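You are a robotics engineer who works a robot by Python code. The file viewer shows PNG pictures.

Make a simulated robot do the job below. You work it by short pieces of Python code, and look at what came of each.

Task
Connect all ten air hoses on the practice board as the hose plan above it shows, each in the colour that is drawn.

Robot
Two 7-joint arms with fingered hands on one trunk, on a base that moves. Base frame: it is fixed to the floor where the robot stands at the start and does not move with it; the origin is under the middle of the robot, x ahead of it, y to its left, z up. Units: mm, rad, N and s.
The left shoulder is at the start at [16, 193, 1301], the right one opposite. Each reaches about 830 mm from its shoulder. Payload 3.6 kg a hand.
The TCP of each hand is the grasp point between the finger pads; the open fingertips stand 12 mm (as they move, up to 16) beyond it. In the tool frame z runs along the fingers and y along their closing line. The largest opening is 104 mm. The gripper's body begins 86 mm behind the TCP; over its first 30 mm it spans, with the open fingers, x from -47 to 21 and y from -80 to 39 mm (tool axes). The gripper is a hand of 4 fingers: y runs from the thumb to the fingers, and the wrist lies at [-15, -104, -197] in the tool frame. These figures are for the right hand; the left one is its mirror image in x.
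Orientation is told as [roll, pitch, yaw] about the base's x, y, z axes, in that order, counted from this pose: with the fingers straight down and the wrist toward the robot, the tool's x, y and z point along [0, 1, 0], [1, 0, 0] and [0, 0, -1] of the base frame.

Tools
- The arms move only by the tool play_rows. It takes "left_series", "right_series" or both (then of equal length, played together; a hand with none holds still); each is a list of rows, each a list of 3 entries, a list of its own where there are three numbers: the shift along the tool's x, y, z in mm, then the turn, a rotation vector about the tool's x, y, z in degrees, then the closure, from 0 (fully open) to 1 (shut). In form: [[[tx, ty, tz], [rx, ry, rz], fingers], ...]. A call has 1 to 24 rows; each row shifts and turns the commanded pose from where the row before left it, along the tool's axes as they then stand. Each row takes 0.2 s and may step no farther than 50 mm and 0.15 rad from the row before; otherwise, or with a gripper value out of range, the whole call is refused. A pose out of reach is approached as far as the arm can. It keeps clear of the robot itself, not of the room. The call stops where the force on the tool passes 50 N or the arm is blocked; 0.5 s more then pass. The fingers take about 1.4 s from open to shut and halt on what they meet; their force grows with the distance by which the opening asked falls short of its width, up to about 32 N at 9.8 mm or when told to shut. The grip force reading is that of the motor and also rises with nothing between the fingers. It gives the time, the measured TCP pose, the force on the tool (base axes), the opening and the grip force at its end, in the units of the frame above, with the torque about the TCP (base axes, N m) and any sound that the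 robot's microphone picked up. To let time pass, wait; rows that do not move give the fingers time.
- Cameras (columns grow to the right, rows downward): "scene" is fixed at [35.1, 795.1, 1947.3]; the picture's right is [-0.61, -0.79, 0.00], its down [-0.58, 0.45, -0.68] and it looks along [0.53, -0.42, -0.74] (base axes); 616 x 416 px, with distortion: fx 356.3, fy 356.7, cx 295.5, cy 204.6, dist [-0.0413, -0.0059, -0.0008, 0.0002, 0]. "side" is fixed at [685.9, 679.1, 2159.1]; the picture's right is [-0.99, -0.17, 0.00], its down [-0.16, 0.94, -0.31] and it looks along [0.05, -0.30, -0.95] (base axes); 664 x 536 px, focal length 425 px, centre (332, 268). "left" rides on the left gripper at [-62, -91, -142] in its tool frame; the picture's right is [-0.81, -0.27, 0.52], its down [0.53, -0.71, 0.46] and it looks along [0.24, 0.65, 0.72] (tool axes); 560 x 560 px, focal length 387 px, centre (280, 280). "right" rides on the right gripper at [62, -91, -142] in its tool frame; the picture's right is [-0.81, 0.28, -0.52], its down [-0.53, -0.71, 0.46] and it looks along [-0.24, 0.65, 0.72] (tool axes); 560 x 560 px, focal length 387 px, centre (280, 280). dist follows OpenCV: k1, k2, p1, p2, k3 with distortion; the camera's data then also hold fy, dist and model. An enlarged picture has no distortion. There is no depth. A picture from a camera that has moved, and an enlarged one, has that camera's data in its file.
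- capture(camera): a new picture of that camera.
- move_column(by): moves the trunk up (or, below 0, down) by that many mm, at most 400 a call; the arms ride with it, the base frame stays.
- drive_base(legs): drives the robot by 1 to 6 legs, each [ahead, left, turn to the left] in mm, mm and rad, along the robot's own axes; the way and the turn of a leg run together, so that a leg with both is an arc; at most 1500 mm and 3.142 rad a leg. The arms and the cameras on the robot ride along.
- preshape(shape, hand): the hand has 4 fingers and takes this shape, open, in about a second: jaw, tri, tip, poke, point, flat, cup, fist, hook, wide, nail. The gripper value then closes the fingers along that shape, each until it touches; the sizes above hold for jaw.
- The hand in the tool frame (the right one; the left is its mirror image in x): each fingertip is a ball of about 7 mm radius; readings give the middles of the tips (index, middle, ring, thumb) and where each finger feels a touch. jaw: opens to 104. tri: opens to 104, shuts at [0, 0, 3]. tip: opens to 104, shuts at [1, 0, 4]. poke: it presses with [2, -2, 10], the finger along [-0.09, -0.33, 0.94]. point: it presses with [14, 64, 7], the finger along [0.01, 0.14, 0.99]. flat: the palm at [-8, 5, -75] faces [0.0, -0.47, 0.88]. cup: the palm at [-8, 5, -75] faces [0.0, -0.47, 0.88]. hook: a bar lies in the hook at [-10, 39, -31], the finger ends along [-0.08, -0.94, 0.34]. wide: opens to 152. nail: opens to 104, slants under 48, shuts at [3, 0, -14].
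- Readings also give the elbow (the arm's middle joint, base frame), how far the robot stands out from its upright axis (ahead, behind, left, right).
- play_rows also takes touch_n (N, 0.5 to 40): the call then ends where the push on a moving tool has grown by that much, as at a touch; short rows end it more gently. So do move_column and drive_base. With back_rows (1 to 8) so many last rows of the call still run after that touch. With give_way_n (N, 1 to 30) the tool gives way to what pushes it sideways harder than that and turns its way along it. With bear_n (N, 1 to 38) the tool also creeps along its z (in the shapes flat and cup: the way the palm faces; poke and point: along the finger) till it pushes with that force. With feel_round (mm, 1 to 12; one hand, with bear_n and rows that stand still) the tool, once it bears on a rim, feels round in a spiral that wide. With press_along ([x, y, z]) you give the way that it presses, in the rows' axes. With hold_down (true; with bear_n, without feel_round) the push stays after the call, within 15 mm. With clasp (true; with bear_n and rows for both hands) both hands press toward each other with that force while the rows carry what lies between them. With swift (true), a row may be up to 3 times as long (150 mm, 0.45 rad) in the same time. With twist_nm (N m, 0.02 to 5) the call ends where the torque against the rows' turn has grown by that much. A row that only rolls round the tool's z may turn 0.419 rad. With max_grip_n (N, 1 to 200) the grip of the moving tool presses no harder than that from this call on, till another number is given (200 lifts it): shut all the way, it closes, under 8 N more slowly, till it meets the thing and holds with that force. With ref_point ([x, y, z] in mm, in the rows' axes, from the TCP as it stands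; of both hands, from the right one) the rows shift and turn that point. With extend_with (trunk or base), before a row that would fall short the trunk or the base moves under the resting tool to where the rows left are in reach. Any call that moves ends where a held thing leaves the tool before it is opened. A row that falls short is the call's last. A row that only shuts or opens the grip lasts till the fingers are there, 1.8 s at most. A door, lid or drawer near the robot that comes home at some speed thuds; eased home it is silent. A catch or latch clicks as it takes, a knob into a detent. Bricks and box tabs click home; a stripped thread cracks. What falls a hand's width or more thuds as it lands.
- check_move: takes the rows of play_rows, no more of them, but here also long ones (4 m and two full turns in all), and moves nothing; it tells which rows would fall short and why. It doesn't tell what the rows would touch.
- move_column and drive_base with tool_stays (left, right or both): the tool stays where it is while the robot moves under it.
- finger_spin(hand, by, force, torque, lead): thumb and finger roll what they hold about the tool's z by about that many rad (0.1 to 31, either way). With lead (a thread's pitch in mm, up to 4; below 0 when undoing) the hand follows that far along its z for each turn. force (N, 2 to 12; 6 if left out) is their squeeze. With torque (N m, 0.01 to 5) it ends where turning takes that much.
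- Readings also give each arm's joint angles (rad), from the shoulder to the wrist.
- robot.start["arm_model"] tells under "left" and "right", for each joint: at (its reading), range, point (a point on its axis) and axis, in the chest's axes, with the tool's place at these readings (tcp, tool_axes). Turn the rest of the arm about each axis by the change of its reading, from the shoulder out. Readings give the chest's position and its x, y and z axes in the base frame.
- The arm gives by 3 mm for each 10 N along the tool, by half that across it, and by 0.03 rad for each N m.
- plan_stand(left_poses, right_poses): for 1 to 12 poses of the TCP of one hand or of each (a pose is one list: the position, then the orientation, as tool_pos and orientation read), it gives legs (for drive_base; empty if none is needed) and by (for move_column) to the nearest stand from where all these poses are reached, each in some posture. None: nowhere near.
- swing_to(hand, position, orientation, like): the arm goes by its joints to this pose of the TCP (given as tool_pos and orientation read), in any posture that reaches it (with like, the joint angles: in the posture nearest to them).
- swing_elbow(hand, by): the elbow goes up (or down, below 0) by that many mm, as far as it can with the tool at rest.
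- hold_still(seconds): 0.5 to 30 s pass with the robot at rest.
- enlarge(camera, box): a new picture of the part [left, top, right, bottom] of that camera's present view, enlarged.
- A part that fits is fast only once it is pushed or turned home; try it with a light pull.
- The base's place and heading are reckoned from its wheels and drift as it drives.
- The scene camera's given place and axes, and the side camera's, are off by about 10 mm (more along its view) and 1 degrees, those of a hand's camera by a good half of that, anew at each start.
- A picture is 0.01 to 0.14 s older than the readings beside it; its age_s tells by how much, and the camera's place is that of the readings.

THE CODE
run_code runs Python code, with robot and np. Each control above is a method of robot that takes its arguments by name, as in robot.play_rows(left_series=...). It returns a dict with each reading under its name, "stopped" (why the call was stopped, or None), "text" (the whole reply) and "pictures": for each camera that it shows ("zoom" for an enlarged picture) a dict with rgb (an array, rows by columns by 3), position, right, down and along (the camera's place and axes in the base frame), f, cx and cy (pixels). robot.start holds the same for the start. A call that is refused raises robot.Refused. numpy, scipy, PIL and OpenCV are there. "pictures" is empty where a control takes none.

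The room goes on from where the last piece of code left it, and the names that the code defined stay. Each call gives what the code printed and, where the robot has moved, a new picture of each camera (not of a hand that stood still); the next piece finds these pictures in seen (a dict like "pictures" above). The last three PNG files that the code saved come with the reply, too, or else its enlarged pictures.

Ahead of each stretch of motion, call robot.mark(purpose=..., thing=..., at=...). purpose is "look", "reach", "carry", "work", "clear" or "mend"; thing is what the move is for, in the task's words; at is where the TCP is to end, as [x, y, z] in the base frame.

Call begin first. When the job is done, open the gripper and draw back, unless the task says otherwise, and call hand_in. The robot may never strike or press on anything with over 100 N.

Request:
begin()

```text
The code runs in /workdir/runs/start0.
time_s: 0.0
left_tool_pos: [343.2, 362.6, 1359.3]
left_orientation: [0.0, 0.0, 0.003]
left_contact_force: [0.3, 0.8, -0.1]
left_moment: [0.03, -0.01, -0.01]
left_grip_width: 103.6
left_gripper_force: 0.1
left_shape: jaw
left_fingertips: [[-6.6, 58.9, 2.6], [11.4, 58.9, 3.9], [27.6, 60.0, 0.6], [-0.7, -59.2, 2.1]]
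left_joint angles: [0.375, 1.84, 0.518, 1.948, 1.813, -1.529, 0.501]
left_elbow: [21.1, 489.4, 1401.9]
right_tool_pos: [292.1, 4.8, 1321.8]
right_orientation: [0.0, 0.0, -0.003]
right_contact_force: [0.5, -0.6, 0.2]
right_moment: [0.0, 0.04, 0.03]
right_grip_width: 103.5
right_gripper_force: 0.0
right_shape: jaw
right_fingertips: [[5.3, 57.6, 3.2], [-11.3, 59.6, 4.2], [-28.0, 59.0, 0.0], [0.4, -58.4, 1.6]]
right_joint angles: [2.735, 0.433, -1.646, 2.171, -1.279, 1.457, -1.429]
right_elbow: [180.6, -299.2, 1542.7]
trunk travel left (down, up): [-522.0, 14.0]
robot x, y, heading: [-0.6, 1.2, 0.0]
stands out: [418.0, 260.0, 561.0, 355.0]
chest position: [-4.0, -0.8, 1304.4]
chest axes: [[0.9836, 0.0, -0.1806], [0.0, 1.0, 0.0], [0.1806, 0.0, 0.9836]]
at 0 s; pictures: scene, right, left, side
```

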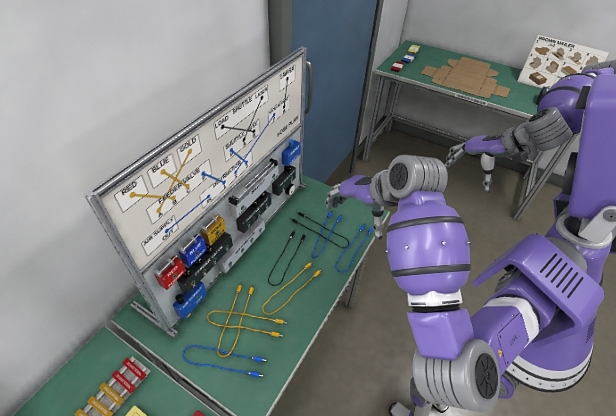

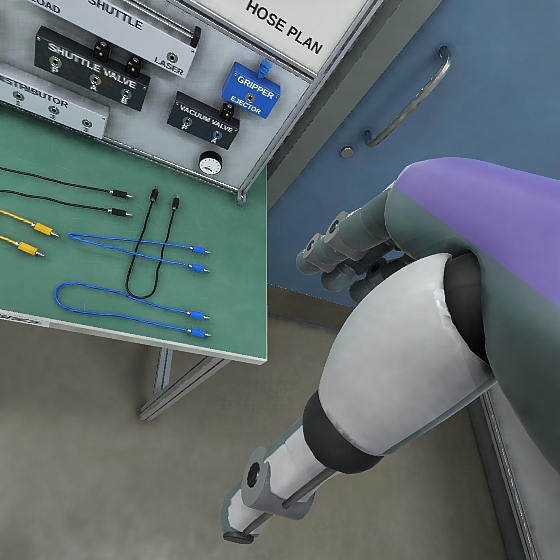

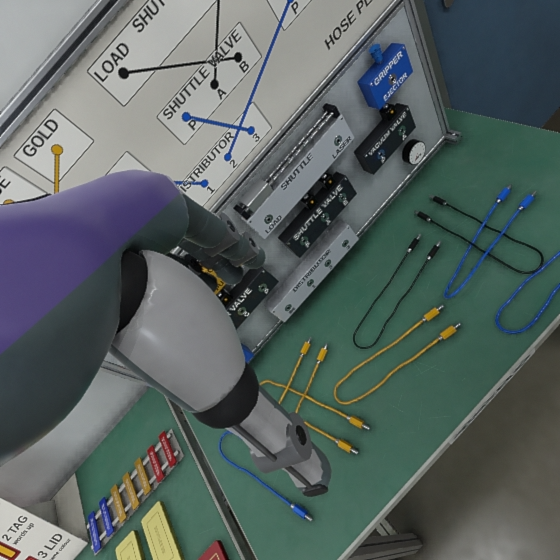

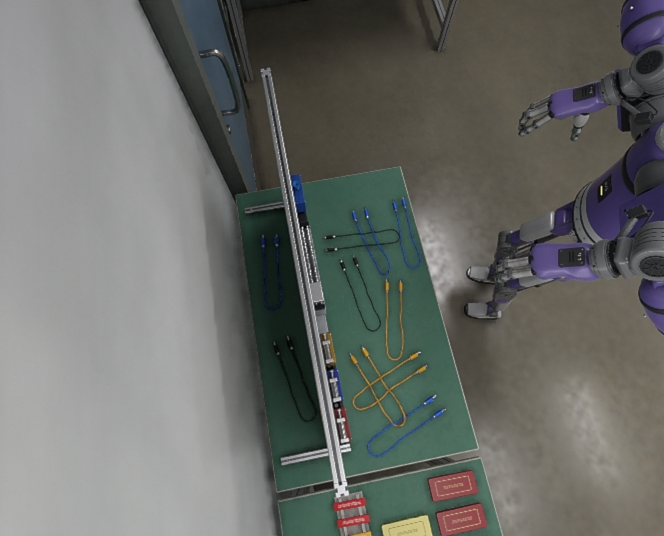

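```python
from PIL import Image
import os
print(os.getcwd(), os.listdir('.'))
print(robot.start.keys())
for k,v in robot.start['pictures'].items():
    print(k, {a:(b if a!='rgb' else b.shape) for a,b in v.items()})
print(robot.start['arm_model'])
r=robot.enlarge(camera='scene', box=[80,40,320,280])
z=r['pictures']['zoom']; print({a:(b if a!='rgb' else b.shape) for a,b in z.items()})
print(r['text'])
Image.fromarray(z['rgb']).save('a.png')
r=robot.enlarge(camera='scene', box=[130,170,390,410])
Image.fromarray(r['pictures']['zoom']['rgb']).save('b.png')
r=robot.enlarge(camera='side', box=[220,160,490,480])
Image.fromarray(r['pictures']['zoom']['rgb']).save('c.png')
```

```text
/workdir/runs/start0 ['now.json', '.link', '.new', '.mark', '.shown', 'printed.txt', 'pics']
dict_keys(['stopped', 'text', 'time_s', 'left_tool_pos', 'left_orientation', 'left_contact_force', 'left_moment', 'left_grip_width', 'left_gripper_force', 'left_shape', 'left_fingertips', 'left_joint angles', 'left_elbow', 'right_tool_pos', 'right_orientation', 'right_contact_force', 'right_moment', 'right_grip_width', 'right_gripper_force', 'right_shape', 'right_fingertips', 'right_joint angles', 'right_elbow', 'trunk travel left (down, up)', 'robot x, y, heading', 'stands out', 'chest position', 'chest axes', 'pictures', 'arm_model'])
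scene {'position': array([  35.1,  795.1, 1947.3]), 'right': array([-0.614 , -0.7893,  0.    ]), 'down': array([-0.5805,  0.4515, -0.6776]), 'along': array([ 0.5349, -0.416 , -0.7354]), 'f': 356.3, 'cx': 295.5, 'cy': 204.6, 'fy': 356.7, 'dist': array([-0.0413, -0.0059, -0.0008,  0.0002,  0.    ]), 'model': 'radial', 'age_s': 0.081, 'rgb': (416, 616, 3)}
right {'position': array([ 199.5,   67.4, 1463.6]), 'right': array([ 0.2736, -0.811 ,  0.5169]), 'down': array([-0.714 , -0.5314, -0.4558]), 'along': array([ 0.6444, -0.2444, -0.7246]), 'f': 387.0, 'cx': 280.0, 'cy': 280.0, 'age_s': 0.083, 'rgb': (560, 560, 3)}
left {'position': array([ 251.8,  300.4, 1501.6]), 'right': array([-0.2737, -0.8103, -0.5181]), 'down': array([-0.7128,  0.5326, -0.4563]), 'along': array([ 0.6457,  0.2443, -0.7234]), 'f': 387.0, 'cx': 280.0, 'cy': 280.0, 'age_s': 0.079, 'rgb': (560, 560, 3)}
side {'position': array([ 685.9,  679.1, 2159.1]), 'right': array([-0.9861, -0.1661,  0.    ]), 'down': array([-0.158 ,  0.9379, -0.3087]), 'along': array([ 0.0513, -0.3044, -0.9512]), 'f': 424.8, 'cx': 332.0, 'cy': 268.0, 'age_s': 0.085, 'rgb': (536, 664, 3)}
{'left': {'at': [0.37559, 1.83993, 0.51801, 1.94849, 1.81322, -1.52873, 0.50056], 'range': [[-1.15192, 2.96706], [-0.40143, 2.56563], [-2.56563, 2.56563], [0.03491, 2.51327], [-2.86234, 2.86234], [-2.00713, 2.00713], [-3.00197, 3.00197]], 'point': [[20.0, 124.6, 0.0], [20.0, 192.6, 0.0], [10.9, 282.8, 23.1], [8.0, 489.5, 99.4], [69.7, 470.2, 171.2], [192.0, 376.6, 292.2], [232.6, 376.6, 255.0]], 'axis': [[0.0, -1.0, 0.0], [0.9303, 0.0, 0.3668], [0.0975, -0.964, -0.2473], [0.7679, 0.231, -0.5975], [-0.6245, 0.4779, -0.6177], [-0.3231, -0.8782, -0.3528], [-0.7367, -0.0006, 0.6762]], 'slides': [False, False, False, False, False, False, False], 'tcp': [330.6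, 361.7, 117.2], 'tool_axes': [[-0.0017, 1.0, -0.001], [0.9834, 0.0018, 0.1814], [0.1814, -0.0006, -0.9834]]}, 'right': {'at': [2.73476, 0.43319, -1.64532, 2.17067, -1.2795, 1.45735, -1.4303], 'range': [[-1.15192, 2.96706], [-0.40143, 2.56563], [-2.56563, 2.56563], [0.03491, 2.51327], [-2.86234, 2.86234], [-2.00713, 2.00713], [-3.00197, 3.00197]], 'point': [[20.0, -124.6, 0.0], [20.0, -192.6, 0.0], [53.6, -231.9, 78.0], [138.9, -297.2, 270.4], [150.5, -201.7, 280.0], [148.6, -9.0, 245.2], [189.1, -9.0, 208.0]], 'axis': [[0.0, -1.0, 0.0], [0.9184, 0.0, -0.3957], [0.3592, -0.4197, 0.8336], [-0.9034, 0.0677, 0.4233], [-0.0095, 0.9841, -0.1776], [-0.67, -0.1381, -0.7294], [0.7364, 0.0001, -0.6765]], 'slides': [False, False, False, False, False, False, False], 'tcp': [287.1, 6.1, 70.1], 'tool_axes': [[0.0013, 1.0, 0.0015], [0.9835, -0.0015, 0.181], [0.181, 0.0012, -0.9835]]}}
{'position': array([  35.1,  795.1, 1947.3]), 'right': array([-0.614 , -0.7893,  0.    ]), 'down': array([-0.5805,  0.4515, -0.6776]), 'along': array([ 0.5349, -0.416 , -0.7354]), 'f': 604.8, 'cx': 474.9, 'cy': 286.4, 'age_s': 0.081, 'rgb': (417, 616, 3)}
1.70 times; it has an f, cx and cy of its own
at 0 s; pictures: a.png, b.png, c.png
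```

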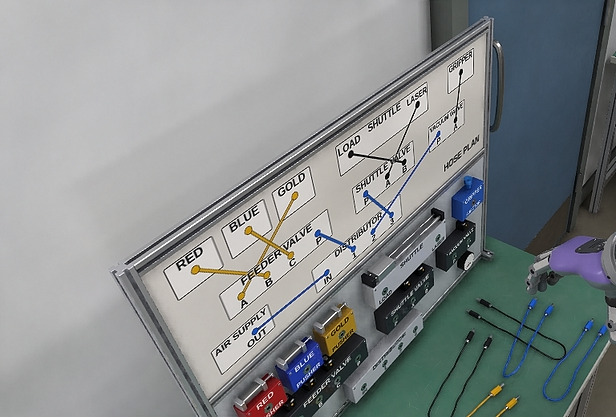

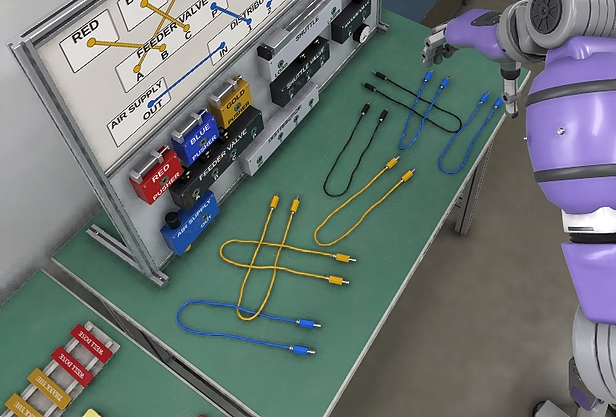

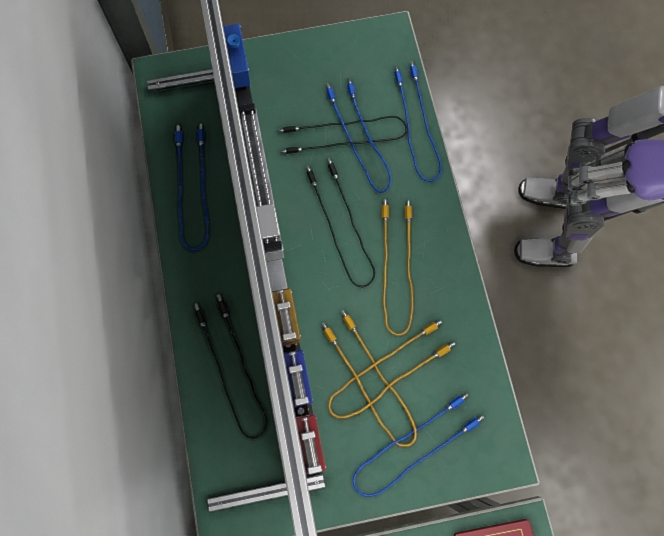

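```python
def zoom(cam, box, name=None):
    r=robot.enlarge(camera=cam, box=[int(b) for b in box])
    z=r['pictures']['zoom']
    if name: Image.fromarray(z['rgb']).save(name)
    return z
Z={}
Z['s1']=zoom('scene',[100,130,240,260],'a.png')
Z['s2']=zoom('scene',[195,55,320,185],'b.png')
Z['s3']=zoom('scene',[145,205,265,325],'c.png')
```

```text
at 0 s; pictures: a.png, b.png, c.png
```

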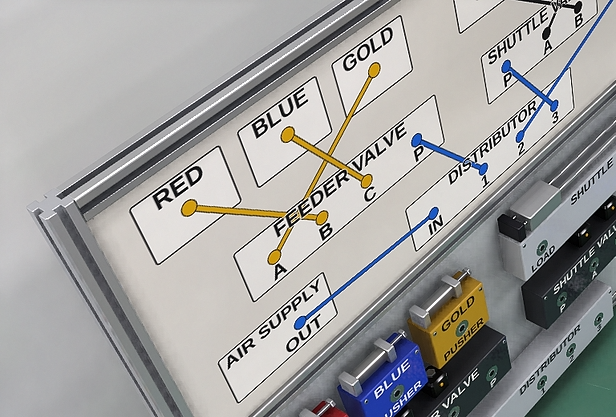

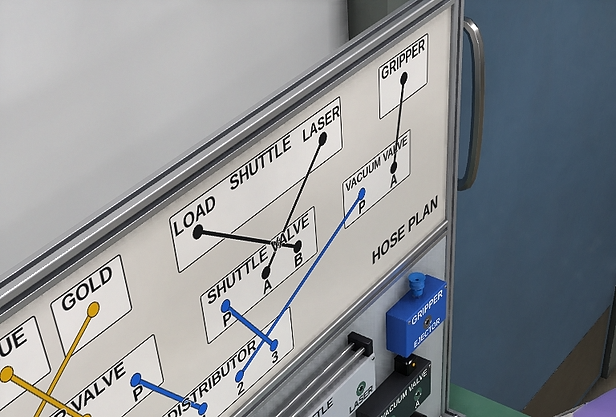

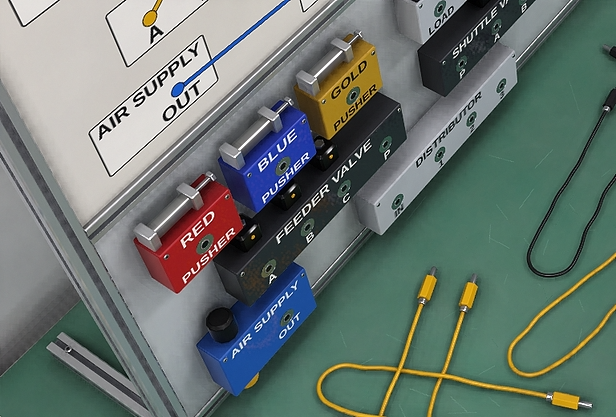

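```python
Z['r1']=zoom('right',[0,0,200,200],'a.png')
Z['r2']=zoom('right',[140,40,300,200],'b.png')
Z['r3']=zoom('right',[90,170,230,350],'c.png')
```

```text
at 0 s; pictures: a.png, b.png, c.png
```

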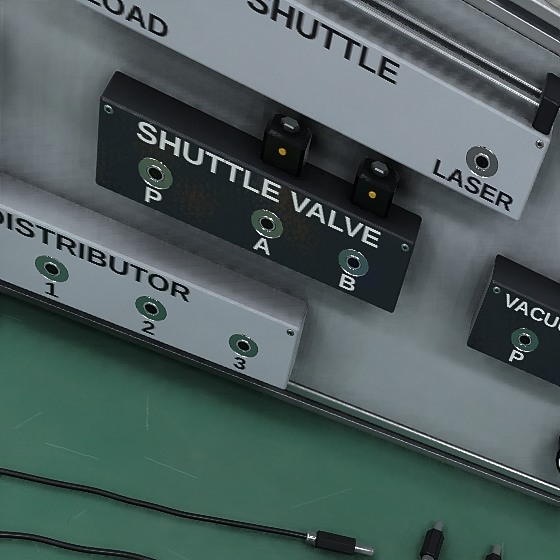

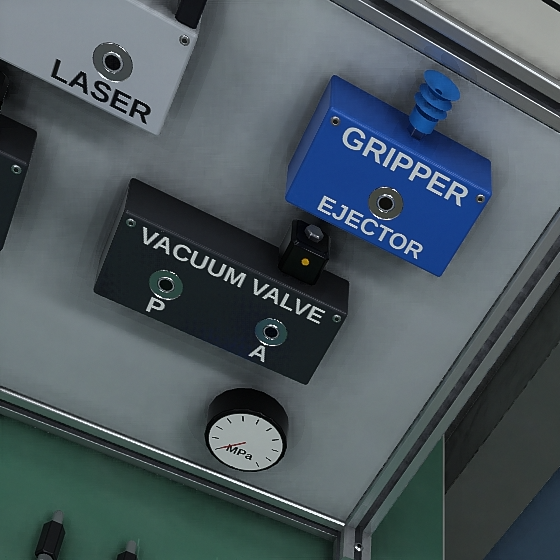

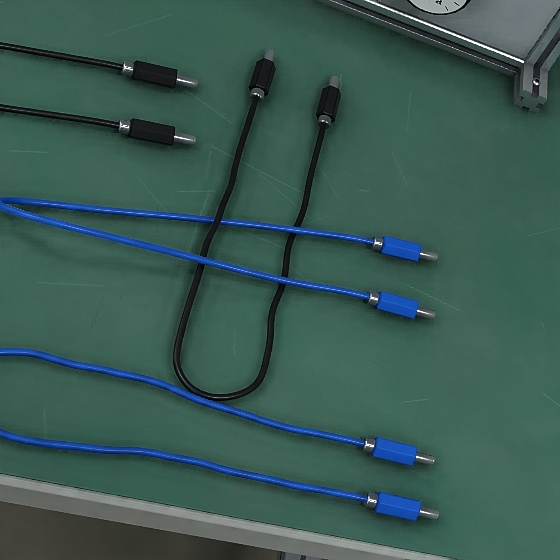

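```python
Z['l1']=zoom('left',[230,130,400,300],'a.png')
Z['l2']=zoom('left',[320,30,480,190],'b.png')
Z['l3']=zoom('left',[200,220,370,390],'c.png')
```

```text
at 0 s; pictures: a.png, b.png, c.png
```

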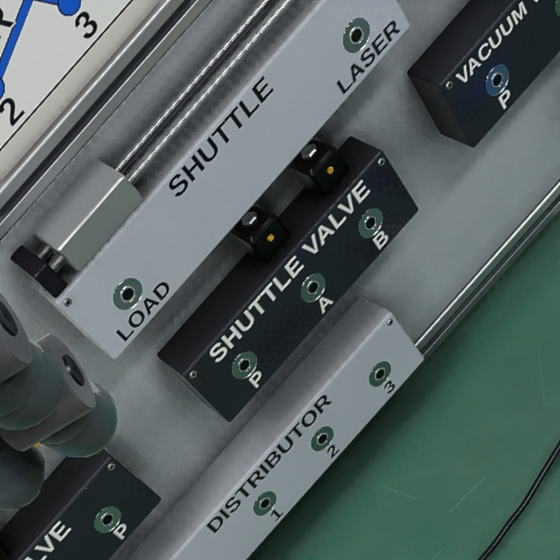

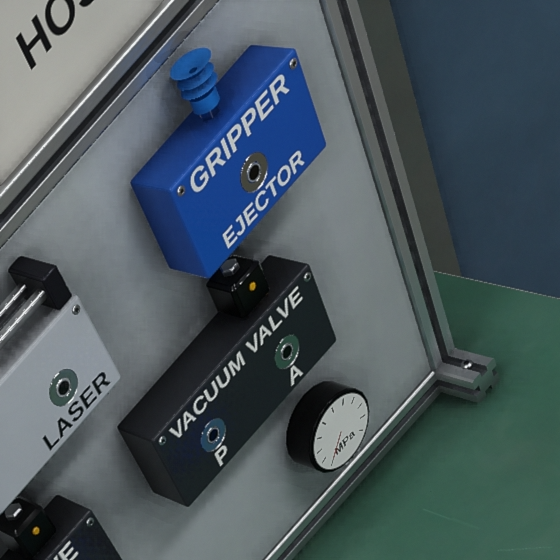

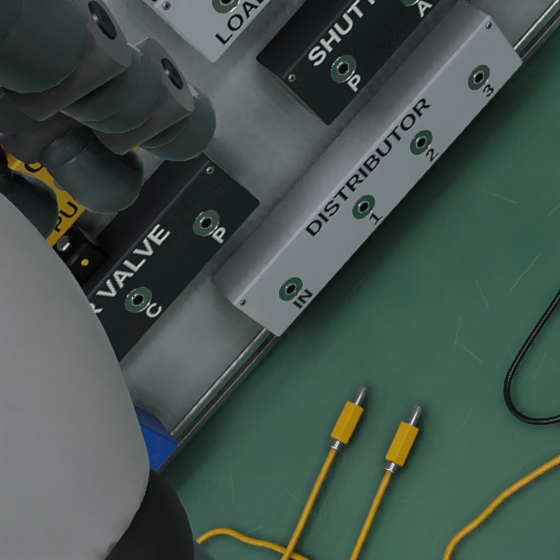

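```python
Z['d1']=zoom('side',[225,165,425,325],'a.png')
Z['d2']=zoom('side',[255,310,475,490],'b.png')
Z['d3']=zoom('side',[180,0,420,240],'c.png')
```

```text
at 0 s; pictures: a.png, b.png, c.png
```

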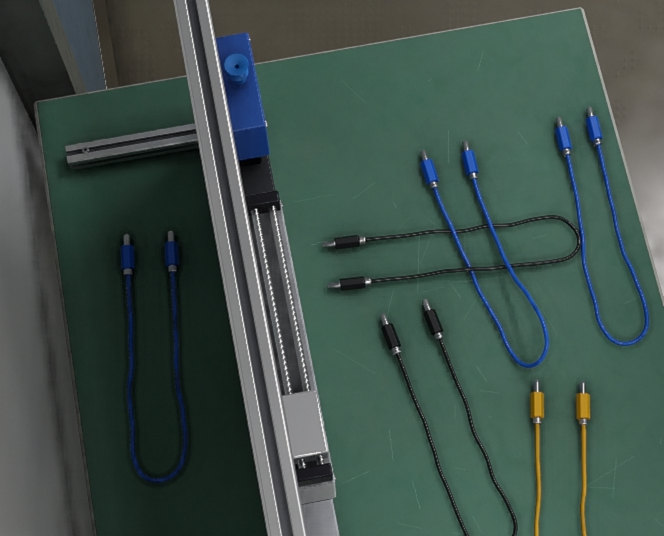

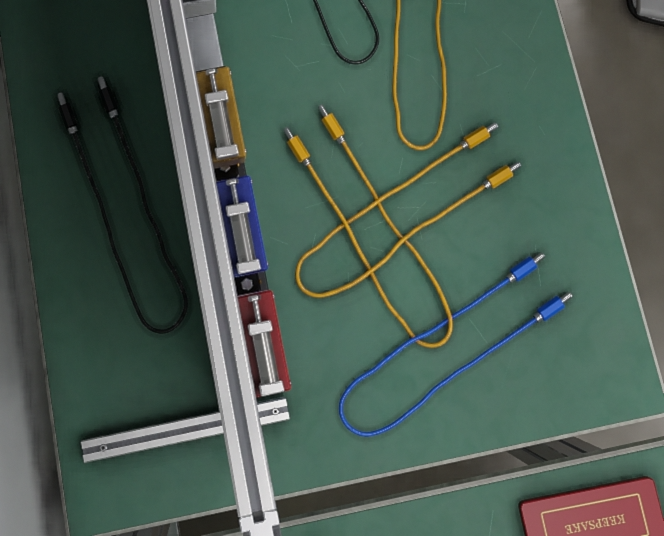

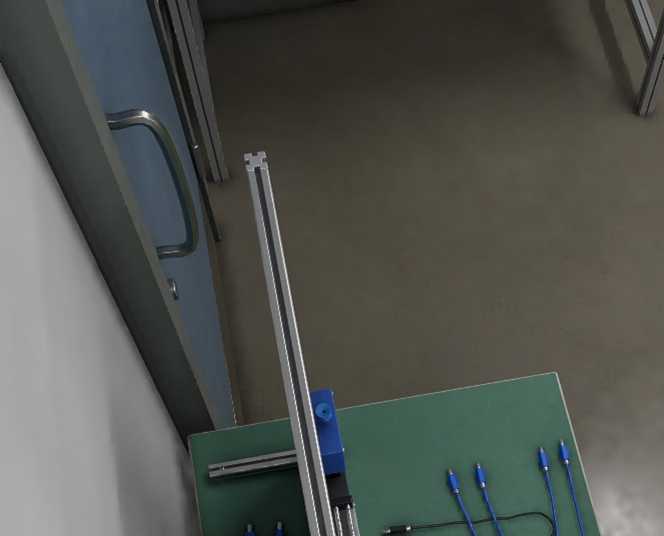

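```python
import numpy as np, cv2, pickle
from scipy.spatial.transform import Rotation as Rot
from scipy.optimize import least_squares
np.set_printoptions(precision=2, suppress=True, linewidth=160)
def ray(p,u,v):
    d=np.array(p['right'])*(u-p['cx'])/p['f']+np.array(p['down'])*(v-p['cy'])/p['f']+np.array(p['along'])
    return np.array(p['position'],float), d/np.linalg.norm(d)
def proj(p,X):
    d=np.array(X,float)-p['position']
    z=d@p['along']
    return np.stack([p['cx']+p['f']*(d@p['right'])/z, p['cy']+p['f']*(d@p['down'])/z],-1)
def tri(obs):
    A=np.zeros((3,3));b=np.zeros(3)
    for p,u,v in obs:
        o,d=ray(p,u,v);M=np.eye(3)-np.outer(d,d);A+=M;b+=M@o
    X=np.linalg.solve(A,b)
    res=[np.linalg.norm(np.cross(X-ray(p,u,v)[0],ray(p,u,v)[1])) for p,u,v in obs]
    return X,np.array(res)
def onplane(p,u,v,n,c):
    o,d=ray(p,u,v);n=np.array(n,float);t=(c-o@n)/(d@n);return o+t*d
OBS={
'r1':dict(SV_P=(155,172),SV_A=(267,223),SV_B=(353,262),LASER=(482,161),D1=(52,268),D2=(151,308),D3=(243,345),VV_P=(524,339)),
'r2':dict(LASER=(112,61),GRIP=(385,202),VV_P=(165,284),VV_A=(271,331)),
'l1':dict(LASER=(356,35),LOAD=(127,293),SV_P=(244,365),SV_A=(313,287),SV_B=(371,223),D3=(379,373),D2=(322,438),D1=(265,503),VV_P=(497,79),FV_P=(107,519)),
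'l2':dict(GRIP=(254,172),VV_P=(213,434),VV_A=(287,351),LASER=(63,386)),
'l3':dict(FV_P=(206,222),FV_C=(138,299),IN=(290,289),D1=(364,207),D2=(421,142),D3=(479,77),SV_P=(343,68),Y1a=(347,422),Y1b=(402,443)),
's3':dict(RED=(205,244),BLUE=(283,165),GOLD=(353,96),FV_A=(269,268),FV_B=(308,227),FV_C=(345,188),FV_P=(386,146),OUT=(287,319),IN=(398,202),D1=(440,154),D2=(471,119),D3=(501,86),SV_P=(461,63),SV_A=(497,25),LOAD=(438,8),Y1a=(427,288),Y1b=(468,295),Y2a=(566,401)),
'r3':dict(K1a=(155,74),K1b=(152,131),K2a=(262,74),K2b=(328,102),B1a=(401,249),B1b=(397,305),B2a=(395,451),B2b=(398,506)),
'd1':dict(K1a=(391,336),K1b=(432,321),K2a=(353,284),K2b=(347,242),B1a=(429,171),B1b=(470,163),B2a=(563,139),B2b=(594,129),B4a=(127,257),B4b=(172,254),Y3a=(537,404),Y3b=(584,406)),
'd2':dict(Y1a=(298,149),Y1b=(333,126),Y2a=(478,137),Y2b=(501,176),B3a=(524,269),B3b=(552,309),K3a=(67,116),K3b=(108,99)),
}
names=sorted({n for o in OBS.values() for n in o})
for n in names:
    ob=[(Z[k],*o[n]) for k,o in OBS.items() if n in o]
    cams={k[0] for k,o in OBS.items() if n in o}
    if len(cams)>1:
        X,res=tri(ob);print(n,X,res,cams)
```

```text
B1a [716.28  44.56 817.15] [5.06 5.06] {'r', 'd'}
B1b [675.43  28.02 816.48] [5.12 5.12] {'r', 'd'}
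B2a [582.51 -16.38 814.07] [4.63 4.63] {'r', 'd'}
B2b [551.52 -33.69 813.32] [4.53 4.53] {'r', 'd'}
D1 [782.73 464.75 840.21] [7.3  6.14 5.95 5.49] {'s', 'l', 'r'}
D2 [804.12 410.29 838.98] [6.77 6.22 6.02 6.24] {'s', 'l', 'r'}
D3 [824.84 355.46 838.23] [6.24 6.28 6.41 7.41] {'s', 'l', 'r'}
FV_C [741.24 593.05 935.12] [2.25 2.25] {'s', 'l'}
FV_P [764.82 533.69 933.61] [2.36 2.61 4.96] {'s', 'l'}
GRIP [ 892.17  117.15 1066.09] [0.41 0.41] {'l', 'r'}
IN [767.31 534.57 825.32] [3.08 3.08] {'s', 'l'}
K1a [726.9  231.86 819.67] [4.54 4.54] {'r', 'd'}
K1b [688.32 209.83 818.86] [3.67 3.67] {'r', 'd'}
K2a [773.93 183.14 822.46] [5.81 5.81] {'r', 'd'}
K2b [787.36 138.67 821.11] [5.51 5.51] {'r', 'd'}
LASER [ 834.66  253.66 1070.41] [0.45 0.55 0.2  0.78] {'l', 'r'}
LOAD [ 800.43  433.97 1042.13] [3.29 3.29] {'s', 'l'}
SV_A [818.38 356.51 947.64] [3.48 6.98 4.48] {'s', 'l', 'r'}
SV_B [815.79 300.73 967.58] [1.56 1.56] {'l', 'r'}
SV_P [797.9  414.97 946.82] [6.31 5.44 5.76 5.86] {'s', 'l', 'r'}
VV_A [886.42 135.47 960.85] [0.85 0.85] {'l', 'r'}
VV_P [861.11 194.61 963.39] [1.4  1.49 1.45 1.44] {'l', 'r'}
Y1a [654.11 543.89 819.8 ] [13.26 21.04 14.69] {'s', 'l', 'd'}
Y1b [621.48 514.87 820.17] [12.88 21.07 14.77] {'s', 'l', 'd'}
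Y2a [464.94 509.95 834.29] [16.45 16.45] {'s', 'd'}
at 0 s; pictures: none, as the robot has not moved
```

```python
Z['l4']=zoom('left',[390,160,560,330],'a.png')
Z['l5']=zoom('left',[270,300,490,530],'b.png')
Z['s4']=zoom('scene',[230,160,390,300],'c.png')
```

```text
at 0 s; pictures: a.png, b.png, c.png
```

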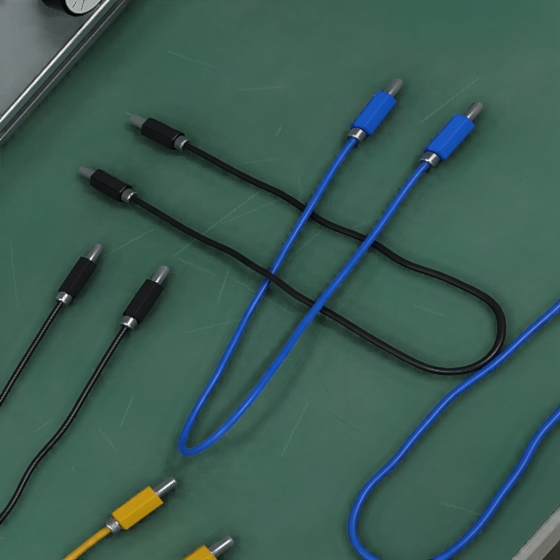

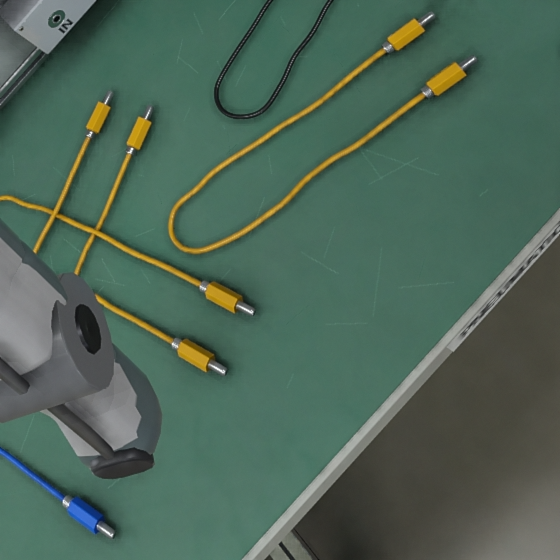

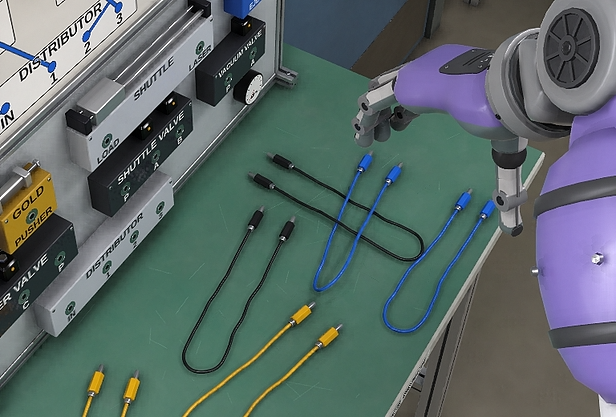

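```python
OBS['l4']=dict(K2b=(161,132),K2a=(109,184),K1a=(79,276),K1b=(145,299),B1a=(374,112),B1b=(450,136),Y3a=(138,507))
OBS['l5']=dict(Y1a=(98,117),Y1b=(139,132),Y3a=(406,34),Y3b=(446,79),Y2a=(222,296),Y2b=(195,354),B3a=(85,514),IN=(57,18))
OBS['s4']=dict(K2b=(283,162),K2a=(262,181),K1a=(256,219),K1b=(287,230),B1a=(366,162),B1b=(394,173),B2a=(464,200),B2b=(488,209),Y3a=(301,314),Y3b=(328,336),Y1a=(96,381),Y1b=(132,388),IN=(70,308),D1=(106,267),D2=(134,236),D3=(160,208),SV_P=(126,188),SV_A=(156,159),SV_B=(180,134),LOAD=(106,140),LASER=(200,47),FV_P=(60,257),FV_C=(22,291),GOLD=(32,215),VV_P=(227,81))
camof=lambda k:k[0]
CAMS=['r','l','s','d']
pri={'r':(6,0.6),'l':(6,0.6),'s':(10,1),'d':(10,1)}
def corr(p,c):
    q=dict(p);R=Rot.from_rotvec(np.radians(c[3:])).as_matrix()
    q['position']=np.array(p['position'])+c[:3]
    for a in('right','down','along'): q[a]=R@np.array(p[a])
    return q
names=sorted({n for o in OBS.values() for n in o})
isplug=lambda n:n[0] in 'KBY' and n[1].isdigit()
X0={}
for n in names:
    ob=[(Z[k],*o[n]) for k,o in OBS.items() if n in o]
    cams={k[0] for k,o in OBS.items() if n in o}
    if len(cams)>1:X0[n]=tri(ob)[0]
    elif isplug(n):X0[n]=onplane(*ob[0],[0,0,1],818)
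    else:X0[n]=onplane(*ob[0],[.94,.34,0],900)
def unpack(x):
    C={c:x[6*i:6*i+6] for i,c in enumerate(CAMS)}
    P={n:x[27+3*i:30+3*i] for i,n in enumerate(names)}
    return C,x[24],x[25],x[26],P
def f(x):
    C,zt,th,dd,P=unpack(x);r=[]
    for c in CAMS:r+=list(C[c][:3]/pri[c][0]*1.7)+list(C[c][3:]/pri[c][1]*1.7)
    for k,o in OBS.items():
        q=corr(Z[k],C[k[0]])
        for n,uv in o.items(): r+=list((proj(q,P[n])-uv)/1.0)
    for n in names:
        if isplug(n):r.append((P[n][2]-zt)/0.3)
        else:r.append((P[n][0]*np.cos(th)+P[n][1]*np.sin(th)-dd)/0.5)
    return np.array(r)
x0=np.concatenate([np.zeros(24),[818,0.34,900],*[X0[n] for n in names]])
s=least_squares(f,x0,loss='soft_l1')
C,zt,th,dd,P=unpack(s.x)
print(C,zt,th,np.degrees(th),dd,np.std(s.fun),np.abs(s.fun).max())
nb=np.array([np.cos(th),np.sin(th),0]);lb=np.array([-np.sin(th),np.cos(th),0])
for n in names:print(n,P[n],'board coords',round(P[n]@nb-dd,1),round(P[n]@lb,1))
```

```text
{'r': array([ 6.54,  2.32, -5.38,  0.26,  0.03,  0.16]), 'l': array([-9.04, -1.36,  6.94,  0.18,  0.28, -0.11]), 's': array([ -1.66,  -4.99, -17.15,  -1.33,  -0.11,  -0.35]), 'd': array([ 2.25,  2.07,  9.65, -0.12, -0.26, -0.6 ])} 825.8431543372577 0.3477467688285581 19.924422193187873 854.5227620588174 2.61760877650156 36.59632505126797
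B1a [715.36  47.73 825.82] board coords -165.7 -198.9
B1b [674.74  31.28 825.85] board coords -209.5 -200.5
B2a [581.63 -11.68 825.84] board coords -311.7 -209.2
B2b [550.87 -28.21 825.82] board coords -346.2 -214.2
B3a [378.58 648.02 825.84] board coords -277.8 480.2
B3b [375.27 650.77 825.84] board coords -279.9 483.9
B4a [1007.65  190.41  825.84] board coords 157.7 -164.4
B4b [962.75 180.06 825.84] board coords 112.0 -158.8
BLUE [ 682.05  625.92 1078.47] board coords -0.0 356.0
D1 [745.67 450.6  879.8 ] board coords 0.1 169.5
D2 [764.56 398.59 880.23] board coords 0.1 114.2
D3 [783.34 346.67 880.38] board coords 0.1 59.0
FV_A [666.71 668.23 976.55] board coords -0.0 401.0
FV_B [684.   620.53 976.17] board coords -0.0 350.3
FV_C [701.01 573.58 977.82] board coords -0.0 300.4
FV_P [721.37 517.11 977.89] board coords -0.1 240.3
GOLD [ 712.81  541.06 1078.27] board coords -0.0 265.8
GRIP [ 865.19  120.58 1079.89] board coords -0.0 -181.5
IN [721.51 516.91 879.86] board coords -0.0 240.1
K1a [727.67 232.55 825.81] board coords -91.2 -29.3
K1b [688.31 210.87 825.81] board coords -135.6 -36.3
K2a [775.93 184.06 825.89] board coords -62.3 -91.4
K2b [788.1  140.04 825.9 ] board coords -65.9 -136.9
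K3a [893.91 538.12 825.84] board coords 169.3 201.3
K3b [854.59 513.93 825.84] board coords 124.1 191.9
LASER [ 817.29  252.89 1079.53] board coords 0.0 -40.8
LOAD [ 755.68  423.41 1079.3 ] board coords 0.2 140.5
OUT [666.54 668.69 886.81] board coords -0.0 401.5
RED [ 651.05  711.44 1077.22] board coords -0.0 447.0
SV_A [783.08 346.79 978.19] board coords -0.1 59.2
SV_B [800.19 299.72 977.76] board coords -0.1 9.1
SV_P [762.49 403.79 978.17] board coords -0.1 119.8
VV_A [858.62 138.74 979.16] board coords -0.0 -162.2
VV_P [838.02 195.74 978.72] board coords 0.0 -101.6
Y1a [648.88 532.72 825.79] board coords -62.9 279.7
Y1b [616.24 504.03 825.8 ] board coords -103.4 263.9
Y2a [466.03 493.1  825.87] board coords -248.4 304.8
Y2b [439.6  528.7  825.87] board coords -261.1 347.3
Y3a [574.76 281.48 825.84] board coords -218.2 68.8
Y3b [529.47 276.27 825.88] board coords -262.6 79.3
at 0 s; pictures: none, as the robot has not moved
```

```python
OBS['l5']['B3b']=OBS['l5'].pop('B3a')
s=least_squares(f,s.x,loss='soft_l1')
C,zt,th,dd,P=unpack(s.x)
print(C,zt,th,np.degrees(th),dd,np.std(s.fun),np.abs(s.fun).max())
nb=np.array([np.cos(th),np.sin(th),0]);lb=np.array([-np.sin(th),np.cos(th),0]);up=np.array([0,0,1.])
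def B(X):X=np.array(X);return np.stack([X@nb-dd,X@lb,X[...,2]],-1)
def W(b):b=np.array(b,float);return (b[0]+dd)*nb+b[1]*lb+b[2]*up
for n in names:print(n,P[n],B(P[n]))
sd=corr(robot.start['pictures']['side'],C['d'])
zT=zt-6
for nm,uv in dict(FR=(401,167),BR=(236,195),FL=(479,448),BL=(275,491),T2FR=(481,457),T2BR=(277,500)).items():
    print(nm,B(onplane(sd,*uv,up,zT)))
q=corr(Z['d1'],C['d'])
for nm,uv in dict(footR_back=(67,155),footR_f=(195,135)).items(): print(nm,B(onplane(q,*uv,up,zT+20)))
q=corr(Z['d2'],C['d'])
for nm,uv in dict(footL_back=(83,450),footL_f=(288,409)).items(): print(nm,B(onplane(q,*uv,up,zT+20)))
# board top
a=corr(Z['d3'],C['d']);b=corr(Z['s1'],C['s']);c=corr(Z['d2'],C['d'])
X,res=tri([(c,260,522),(b,48,207)]);print('topL',B(X),res)
for z in (1400,1450,1500):print(z,B(onplane(a,256,160,up,z)),B(onplane(c,260,522,up,z)))
print('robot',B([0,0,0]))
```

```text
{'r': array([ 6.9 ,  1.85, -4.11,  0.34,  0.11,  0.09]), 'l': array([-7.73, -2.47,  9.36,  0.3 ,  0.43, -0.12]), 's': array([ -1.17,  -5.  , -13.28,  -1.22,  -0.06,  -0.4 ]), 'd': array([ 1.37,  8.76,  4.64, -0.43, -0.36, -0.72])} 825.3007532672465 0.3466965997285509 19.86425193598241 855.516180654982 0.6657575155083871 4.78681294693979
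B1a [715.62  47.55 825.29] [-166.32 -198.44  825.29]
B1b [674.96  31.09 825.31] [-210.15 -200.11  825.31]
B2a [581.68 -11.8  825.3 ] [-312.45 -208.75  825.3 ]
B2b [550.87 -28.32 825.27] [-347.05 -213.81  825.27]
B3a [408.54 617.11 825.3 ] [-261.6   441.58  825.3 ]
B3b [377.9  650.86 825.3 ] [-278.94  483.72  825.3 ]
B4a [1007.79  189.67  825.3 ] [ 156.76 -164.06  825.3 ]
B4b [962.92 179.43 825.3 ] [ 111.08 -158.44  825.3 ]
BLUE [ 683.27  626.56 1079.27] [   0.    357.11 1079.27]
D1 [746.73 451.11 879.61] [  0.07 170.54 879.61]
D2 [765.6  398.97 879.92] [  0.1  115.09 879.92]
D3 [784.37 346.92 879.99] [  0.06  59.75 879.99]
FV_A [667.87 669.19 977.14] [  0.   402.43 977.14]
FV_B [685.15 621.35 976.66] [  0.   351.57 976.66]
FV_C [702.16 574.23 978.24] [ -0.01 301.48 978.24]
FV_P [722.54 517.59 978.18] [ -0.1  241.28 978.18]
GOLD [ 714.01  541.47 1078.89] [   0.    266.64 1078.89]
GRIP [ 866.27  119.98 1079.62] [  -0.02 -181.51 1079.62]
IN [722.57 517.63 879.78] [ -0.05 241.31 879.78]
K1a [728.29 232.66 825.27] [-91.5  -28.65 825.27]
K1b [688.9  210.99 825.27] [-135.91  -35.65  825.27]
K2a [776.5  184.04 825.35] [-62.68 -90.76 825.35]
K2b [788.55 139.94 825.37] [ -66.34 -136.33  825.37]
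K3a [894.55 537.52 825.3 ] [168.45 201.57 825.3 ]
K3b [855.29 513.46 825.3 ] [123.35 192.29 825.3 ]
LASER [ 818.43  252.53 1079.56] [   0.02  -40.59 1079.56]
LOAD [ 756.91  423.4  1079.73] [   0.23  141.01 1079.73]
OUT [667.64 669.82 887.13] [  0.   403.11 887.13]
RED [ 652.28  712.33 1078.18] [   0.    448.31 1078.18]
SV_A [784.18 346.83 978.13] [ -0.14  59.74 978.13]
SV_B [801.28 299.65 977.61] [ -0.09   9.56 977.61]
SV_P [763.62 403.96 978.22] [ -0.07 120.45 978.22]
VV_A [859.65 138.34 978.65] [  -0.01 -162.    978.65]
VV_P [839.07 195.45 978.34] [   0.04 -101.29  978.34]
Y1a [649.89 533.62 825.26] [-62.97 281.05 825.26]
Y1b [617.21 504.85 825.27] [-103.49  265.09  825.27]
Y2a [467.03 493.77 825.32] [-248.5   305.7   825.32]
Y2b [440.23 529.6  825.34] [-261.53  348.5   825.34]
Y3a [575.33 281.72 825.28] [-218.69   69.47  825.28]
Y3b [530.04 276.54 825.32] [-263.04   79.98  825.32]
FR [-373.36 -358.78  819.3 ]
BR [ 227.2  -361.82  819.3 ]
FL [-369.65  597.76  819.3 ]
BL [231.97 595.78 819.3 ]
T2FR [-368.14  622.03  819.3 ]
T2BR [229.83 619.42 819.3 ]
footR_back [ 200.51 -282.97  839.3 ]
footR_f [  66.53 -279.99  839.3 ]
footL_back [199.54 520.86 839.3 ]
footL_f [ -0.81 522.78 839.3 ]
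topL [  36.82  524.89 1441.87] [2.29 2.29]
1400 [  36.29 -322.02 1400.  ] [  36.49  529.14 1400.  ]
1450 [  35.53 -273.88 1450.  ] [  35.71  521.56 1450.  ]
1500 [  34.76 -225.73 1500.  ] [  34.93  513.99 1500.  ]
robot [-855.52    0.      0.  ]
at 0 s; pictures: none, as the robot has not moved
```

```python
Z['r5']=zoom('right',[180,300,220,340],'a.png')
Z['l6']=zoom('left',[325,410,385,470],'b.png')
Z['r6']=zoom('right',[155,40,215,75],'c.png')
print(Z['r5']['f'],Z['l6']['f'],Z['r6']['f'])
```

```text
5418.5 3612.3 3612.3
at 0 s; pictures: a.png, b.png, c.png
```

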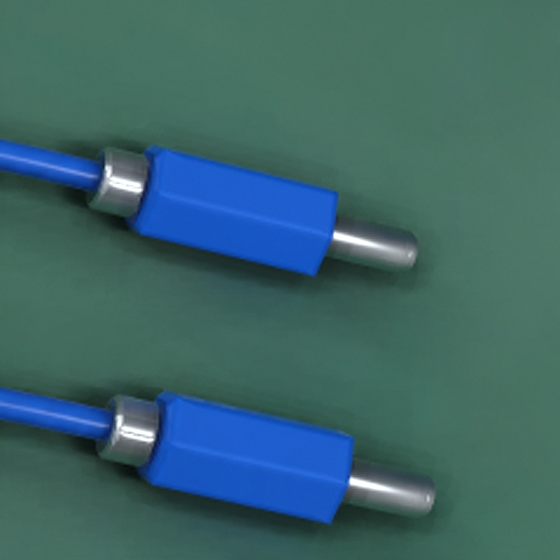

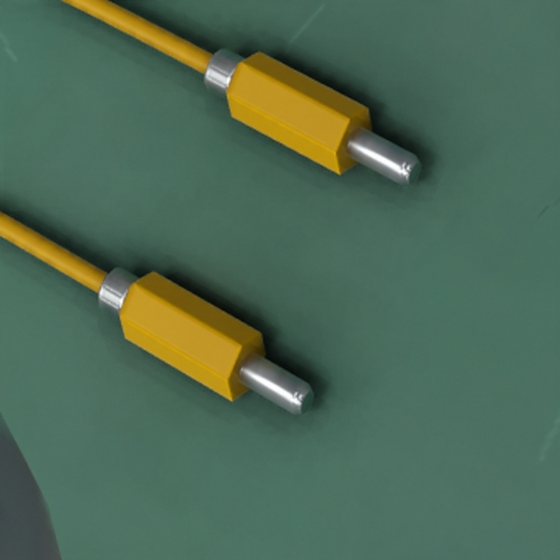

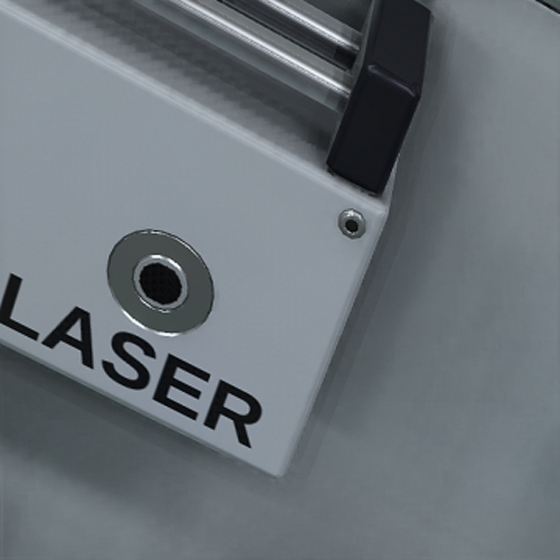

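```python
Z['d4']=zoom('side',[490,40,664,180],'a.png')
Z['d5']=zoom('side',[455,200,664,350],'b.png')
Z['s5']=zoom('scene',[260,0,616,240],'c.png')
```

```text
at 0 s; pictures: a.png, b.png, c.png
```

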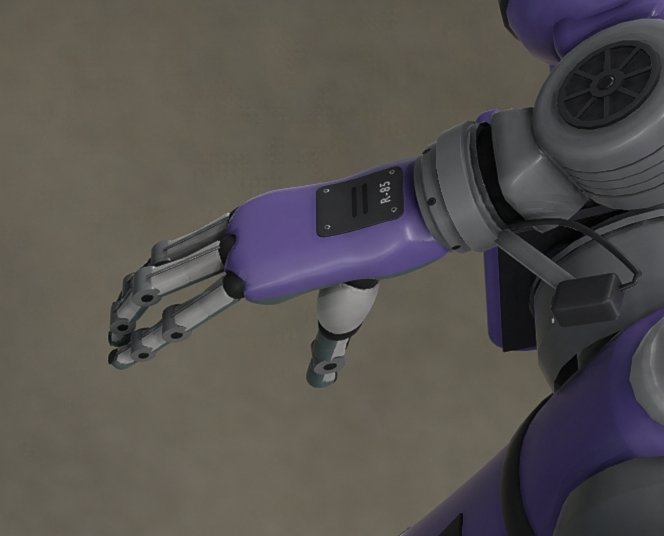

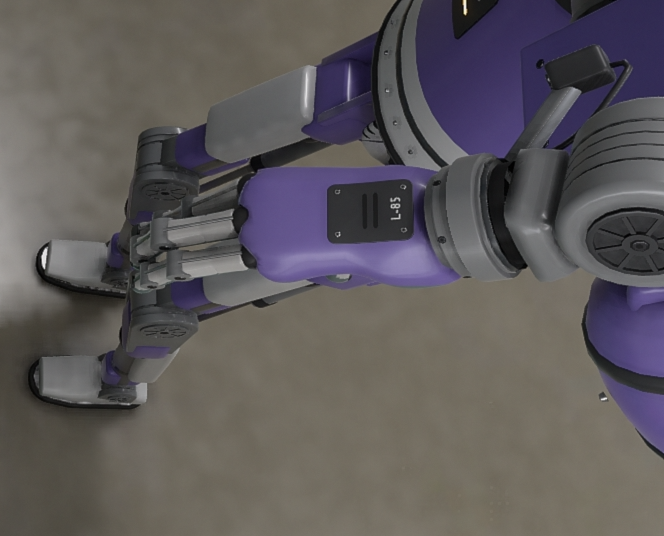

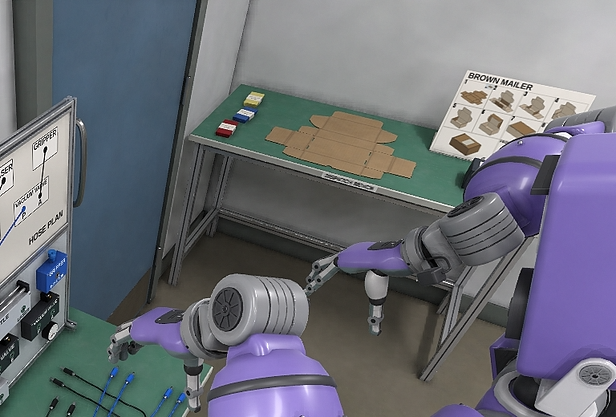

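```python
robot.mark(purpose='reach',thing='air hose plug',at=[292,5,1322])
r=robot.preshape(shape='tip',hand='right')
print(r['text'])
Z['h1']=zoom('side',[505,70,625,160],'a.png')
Z['h2']=zoom('scene',[430,115,550,200],'b.png')
```

```text
time_s: 0.9
left_tool_pos: [343.2, 362.6, 1359.3]
left_orientation: [0.0, 0.0, 0.003]
left_contact_force: [0.5, 0.3, 0.1]
left_moment: [0.0, 0.0, 0.06]
left_grip_width: 103.6
left_gripper_force: 0.1
left_shape: jaw
left_fingertips: [[-6.6, 58.9, 2.6], [11.4, 58.9, 3.9], [27.6, 60.0, 0.6], [-0.7, -59.2, 2.1]]
left_joint angles: [0.375, 1.84, 0.518, 1.948, 1.813, -1.529, 0.501]
left_elbow: [21.1, 489.4, 1401.9]
right_tool_pos: [292.1, 4.8, 1321.9]
right_orientation: [0.0, 0.0, -0.003]
right_contact_force: [0.4, -0.1, 0.6]
right_moment: [0.02, -0.03, 0.0]
right_grip_width: 103.3
right_gripper_force: 0.0
right_shape: tip
right_fingertips: [[0.2, 58.0, 3.1], [-8.6, -3.9, -41.7], [-24.7, -7.5, -49.8], [0.4, -58.4, 1.6]]
right_joint angles: [2.735, 0.433, -1.646, 2.171, -1.279, 1.457, -1.429]
right_elbow: [181.8, -296.3, 1542.5]
trunk travel left (down, up): [-522.0, 14.0]
robot x, y, heading: [-0.6, 1.2, 0.0]
stands out: [418.0, 260.0, 561.0, 355.0]
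chest position: [-4.0, -0.8, 1304.4]
chest axes: [[0.9836, 0.0, -0.1806], [0.0, 1.0, 0.0], [0.1806, 0.0, 0.9836]]
at 1 s; pictures: scene, side, a.png, b.png
```

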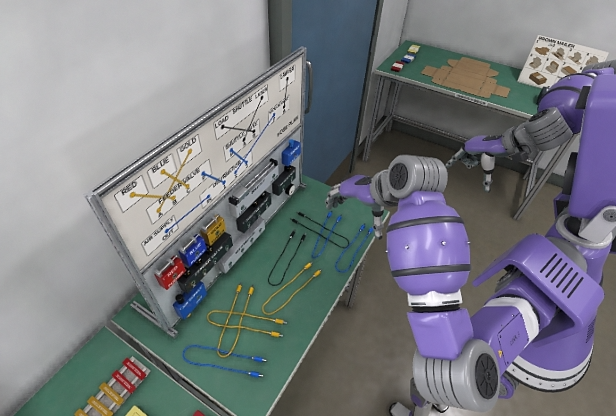

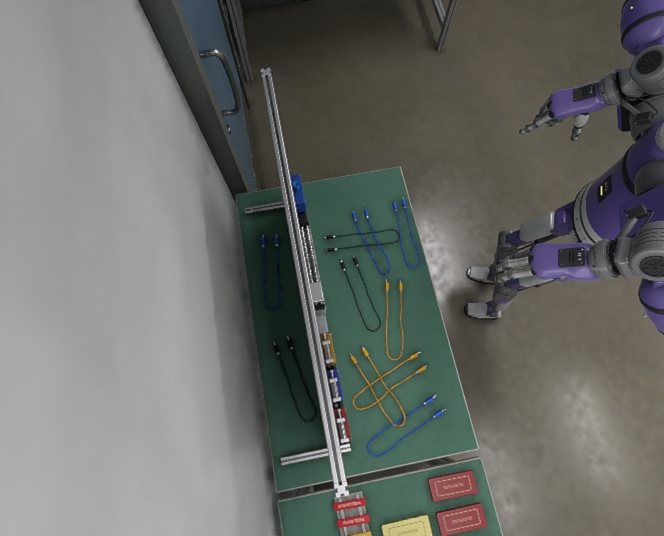

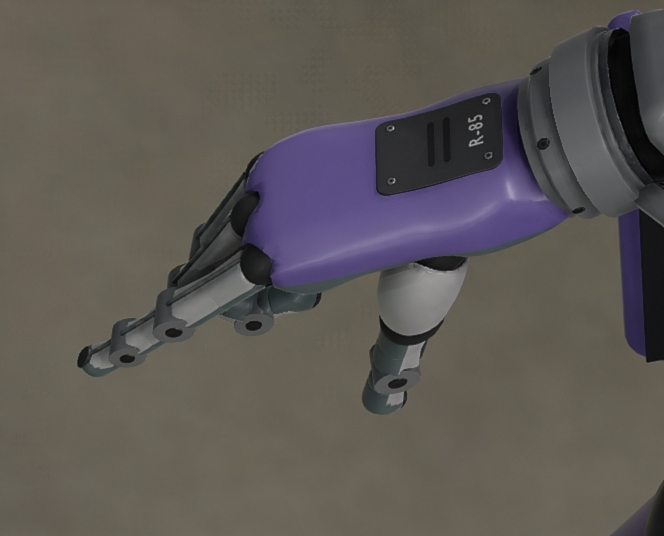

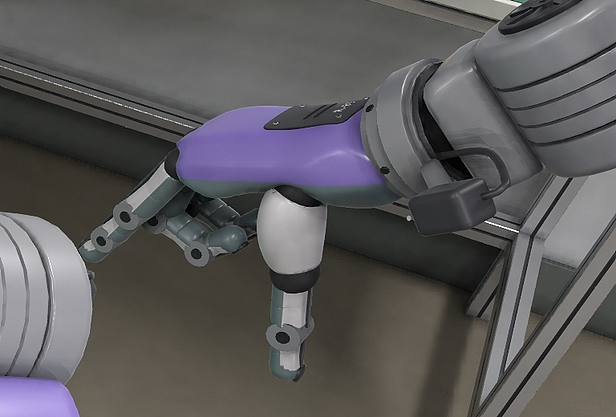

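```python
Z['r7']=zoom('right',[220,0,520,300],'a.png')
Z['d6']=zoom('side',[120,0,400,226],'b.png')
Z['s6']=zoom('scene',[0,230,276,416],'c.png')
```

```text
at 1 s; pictures: a.png, b.png, c.png
```

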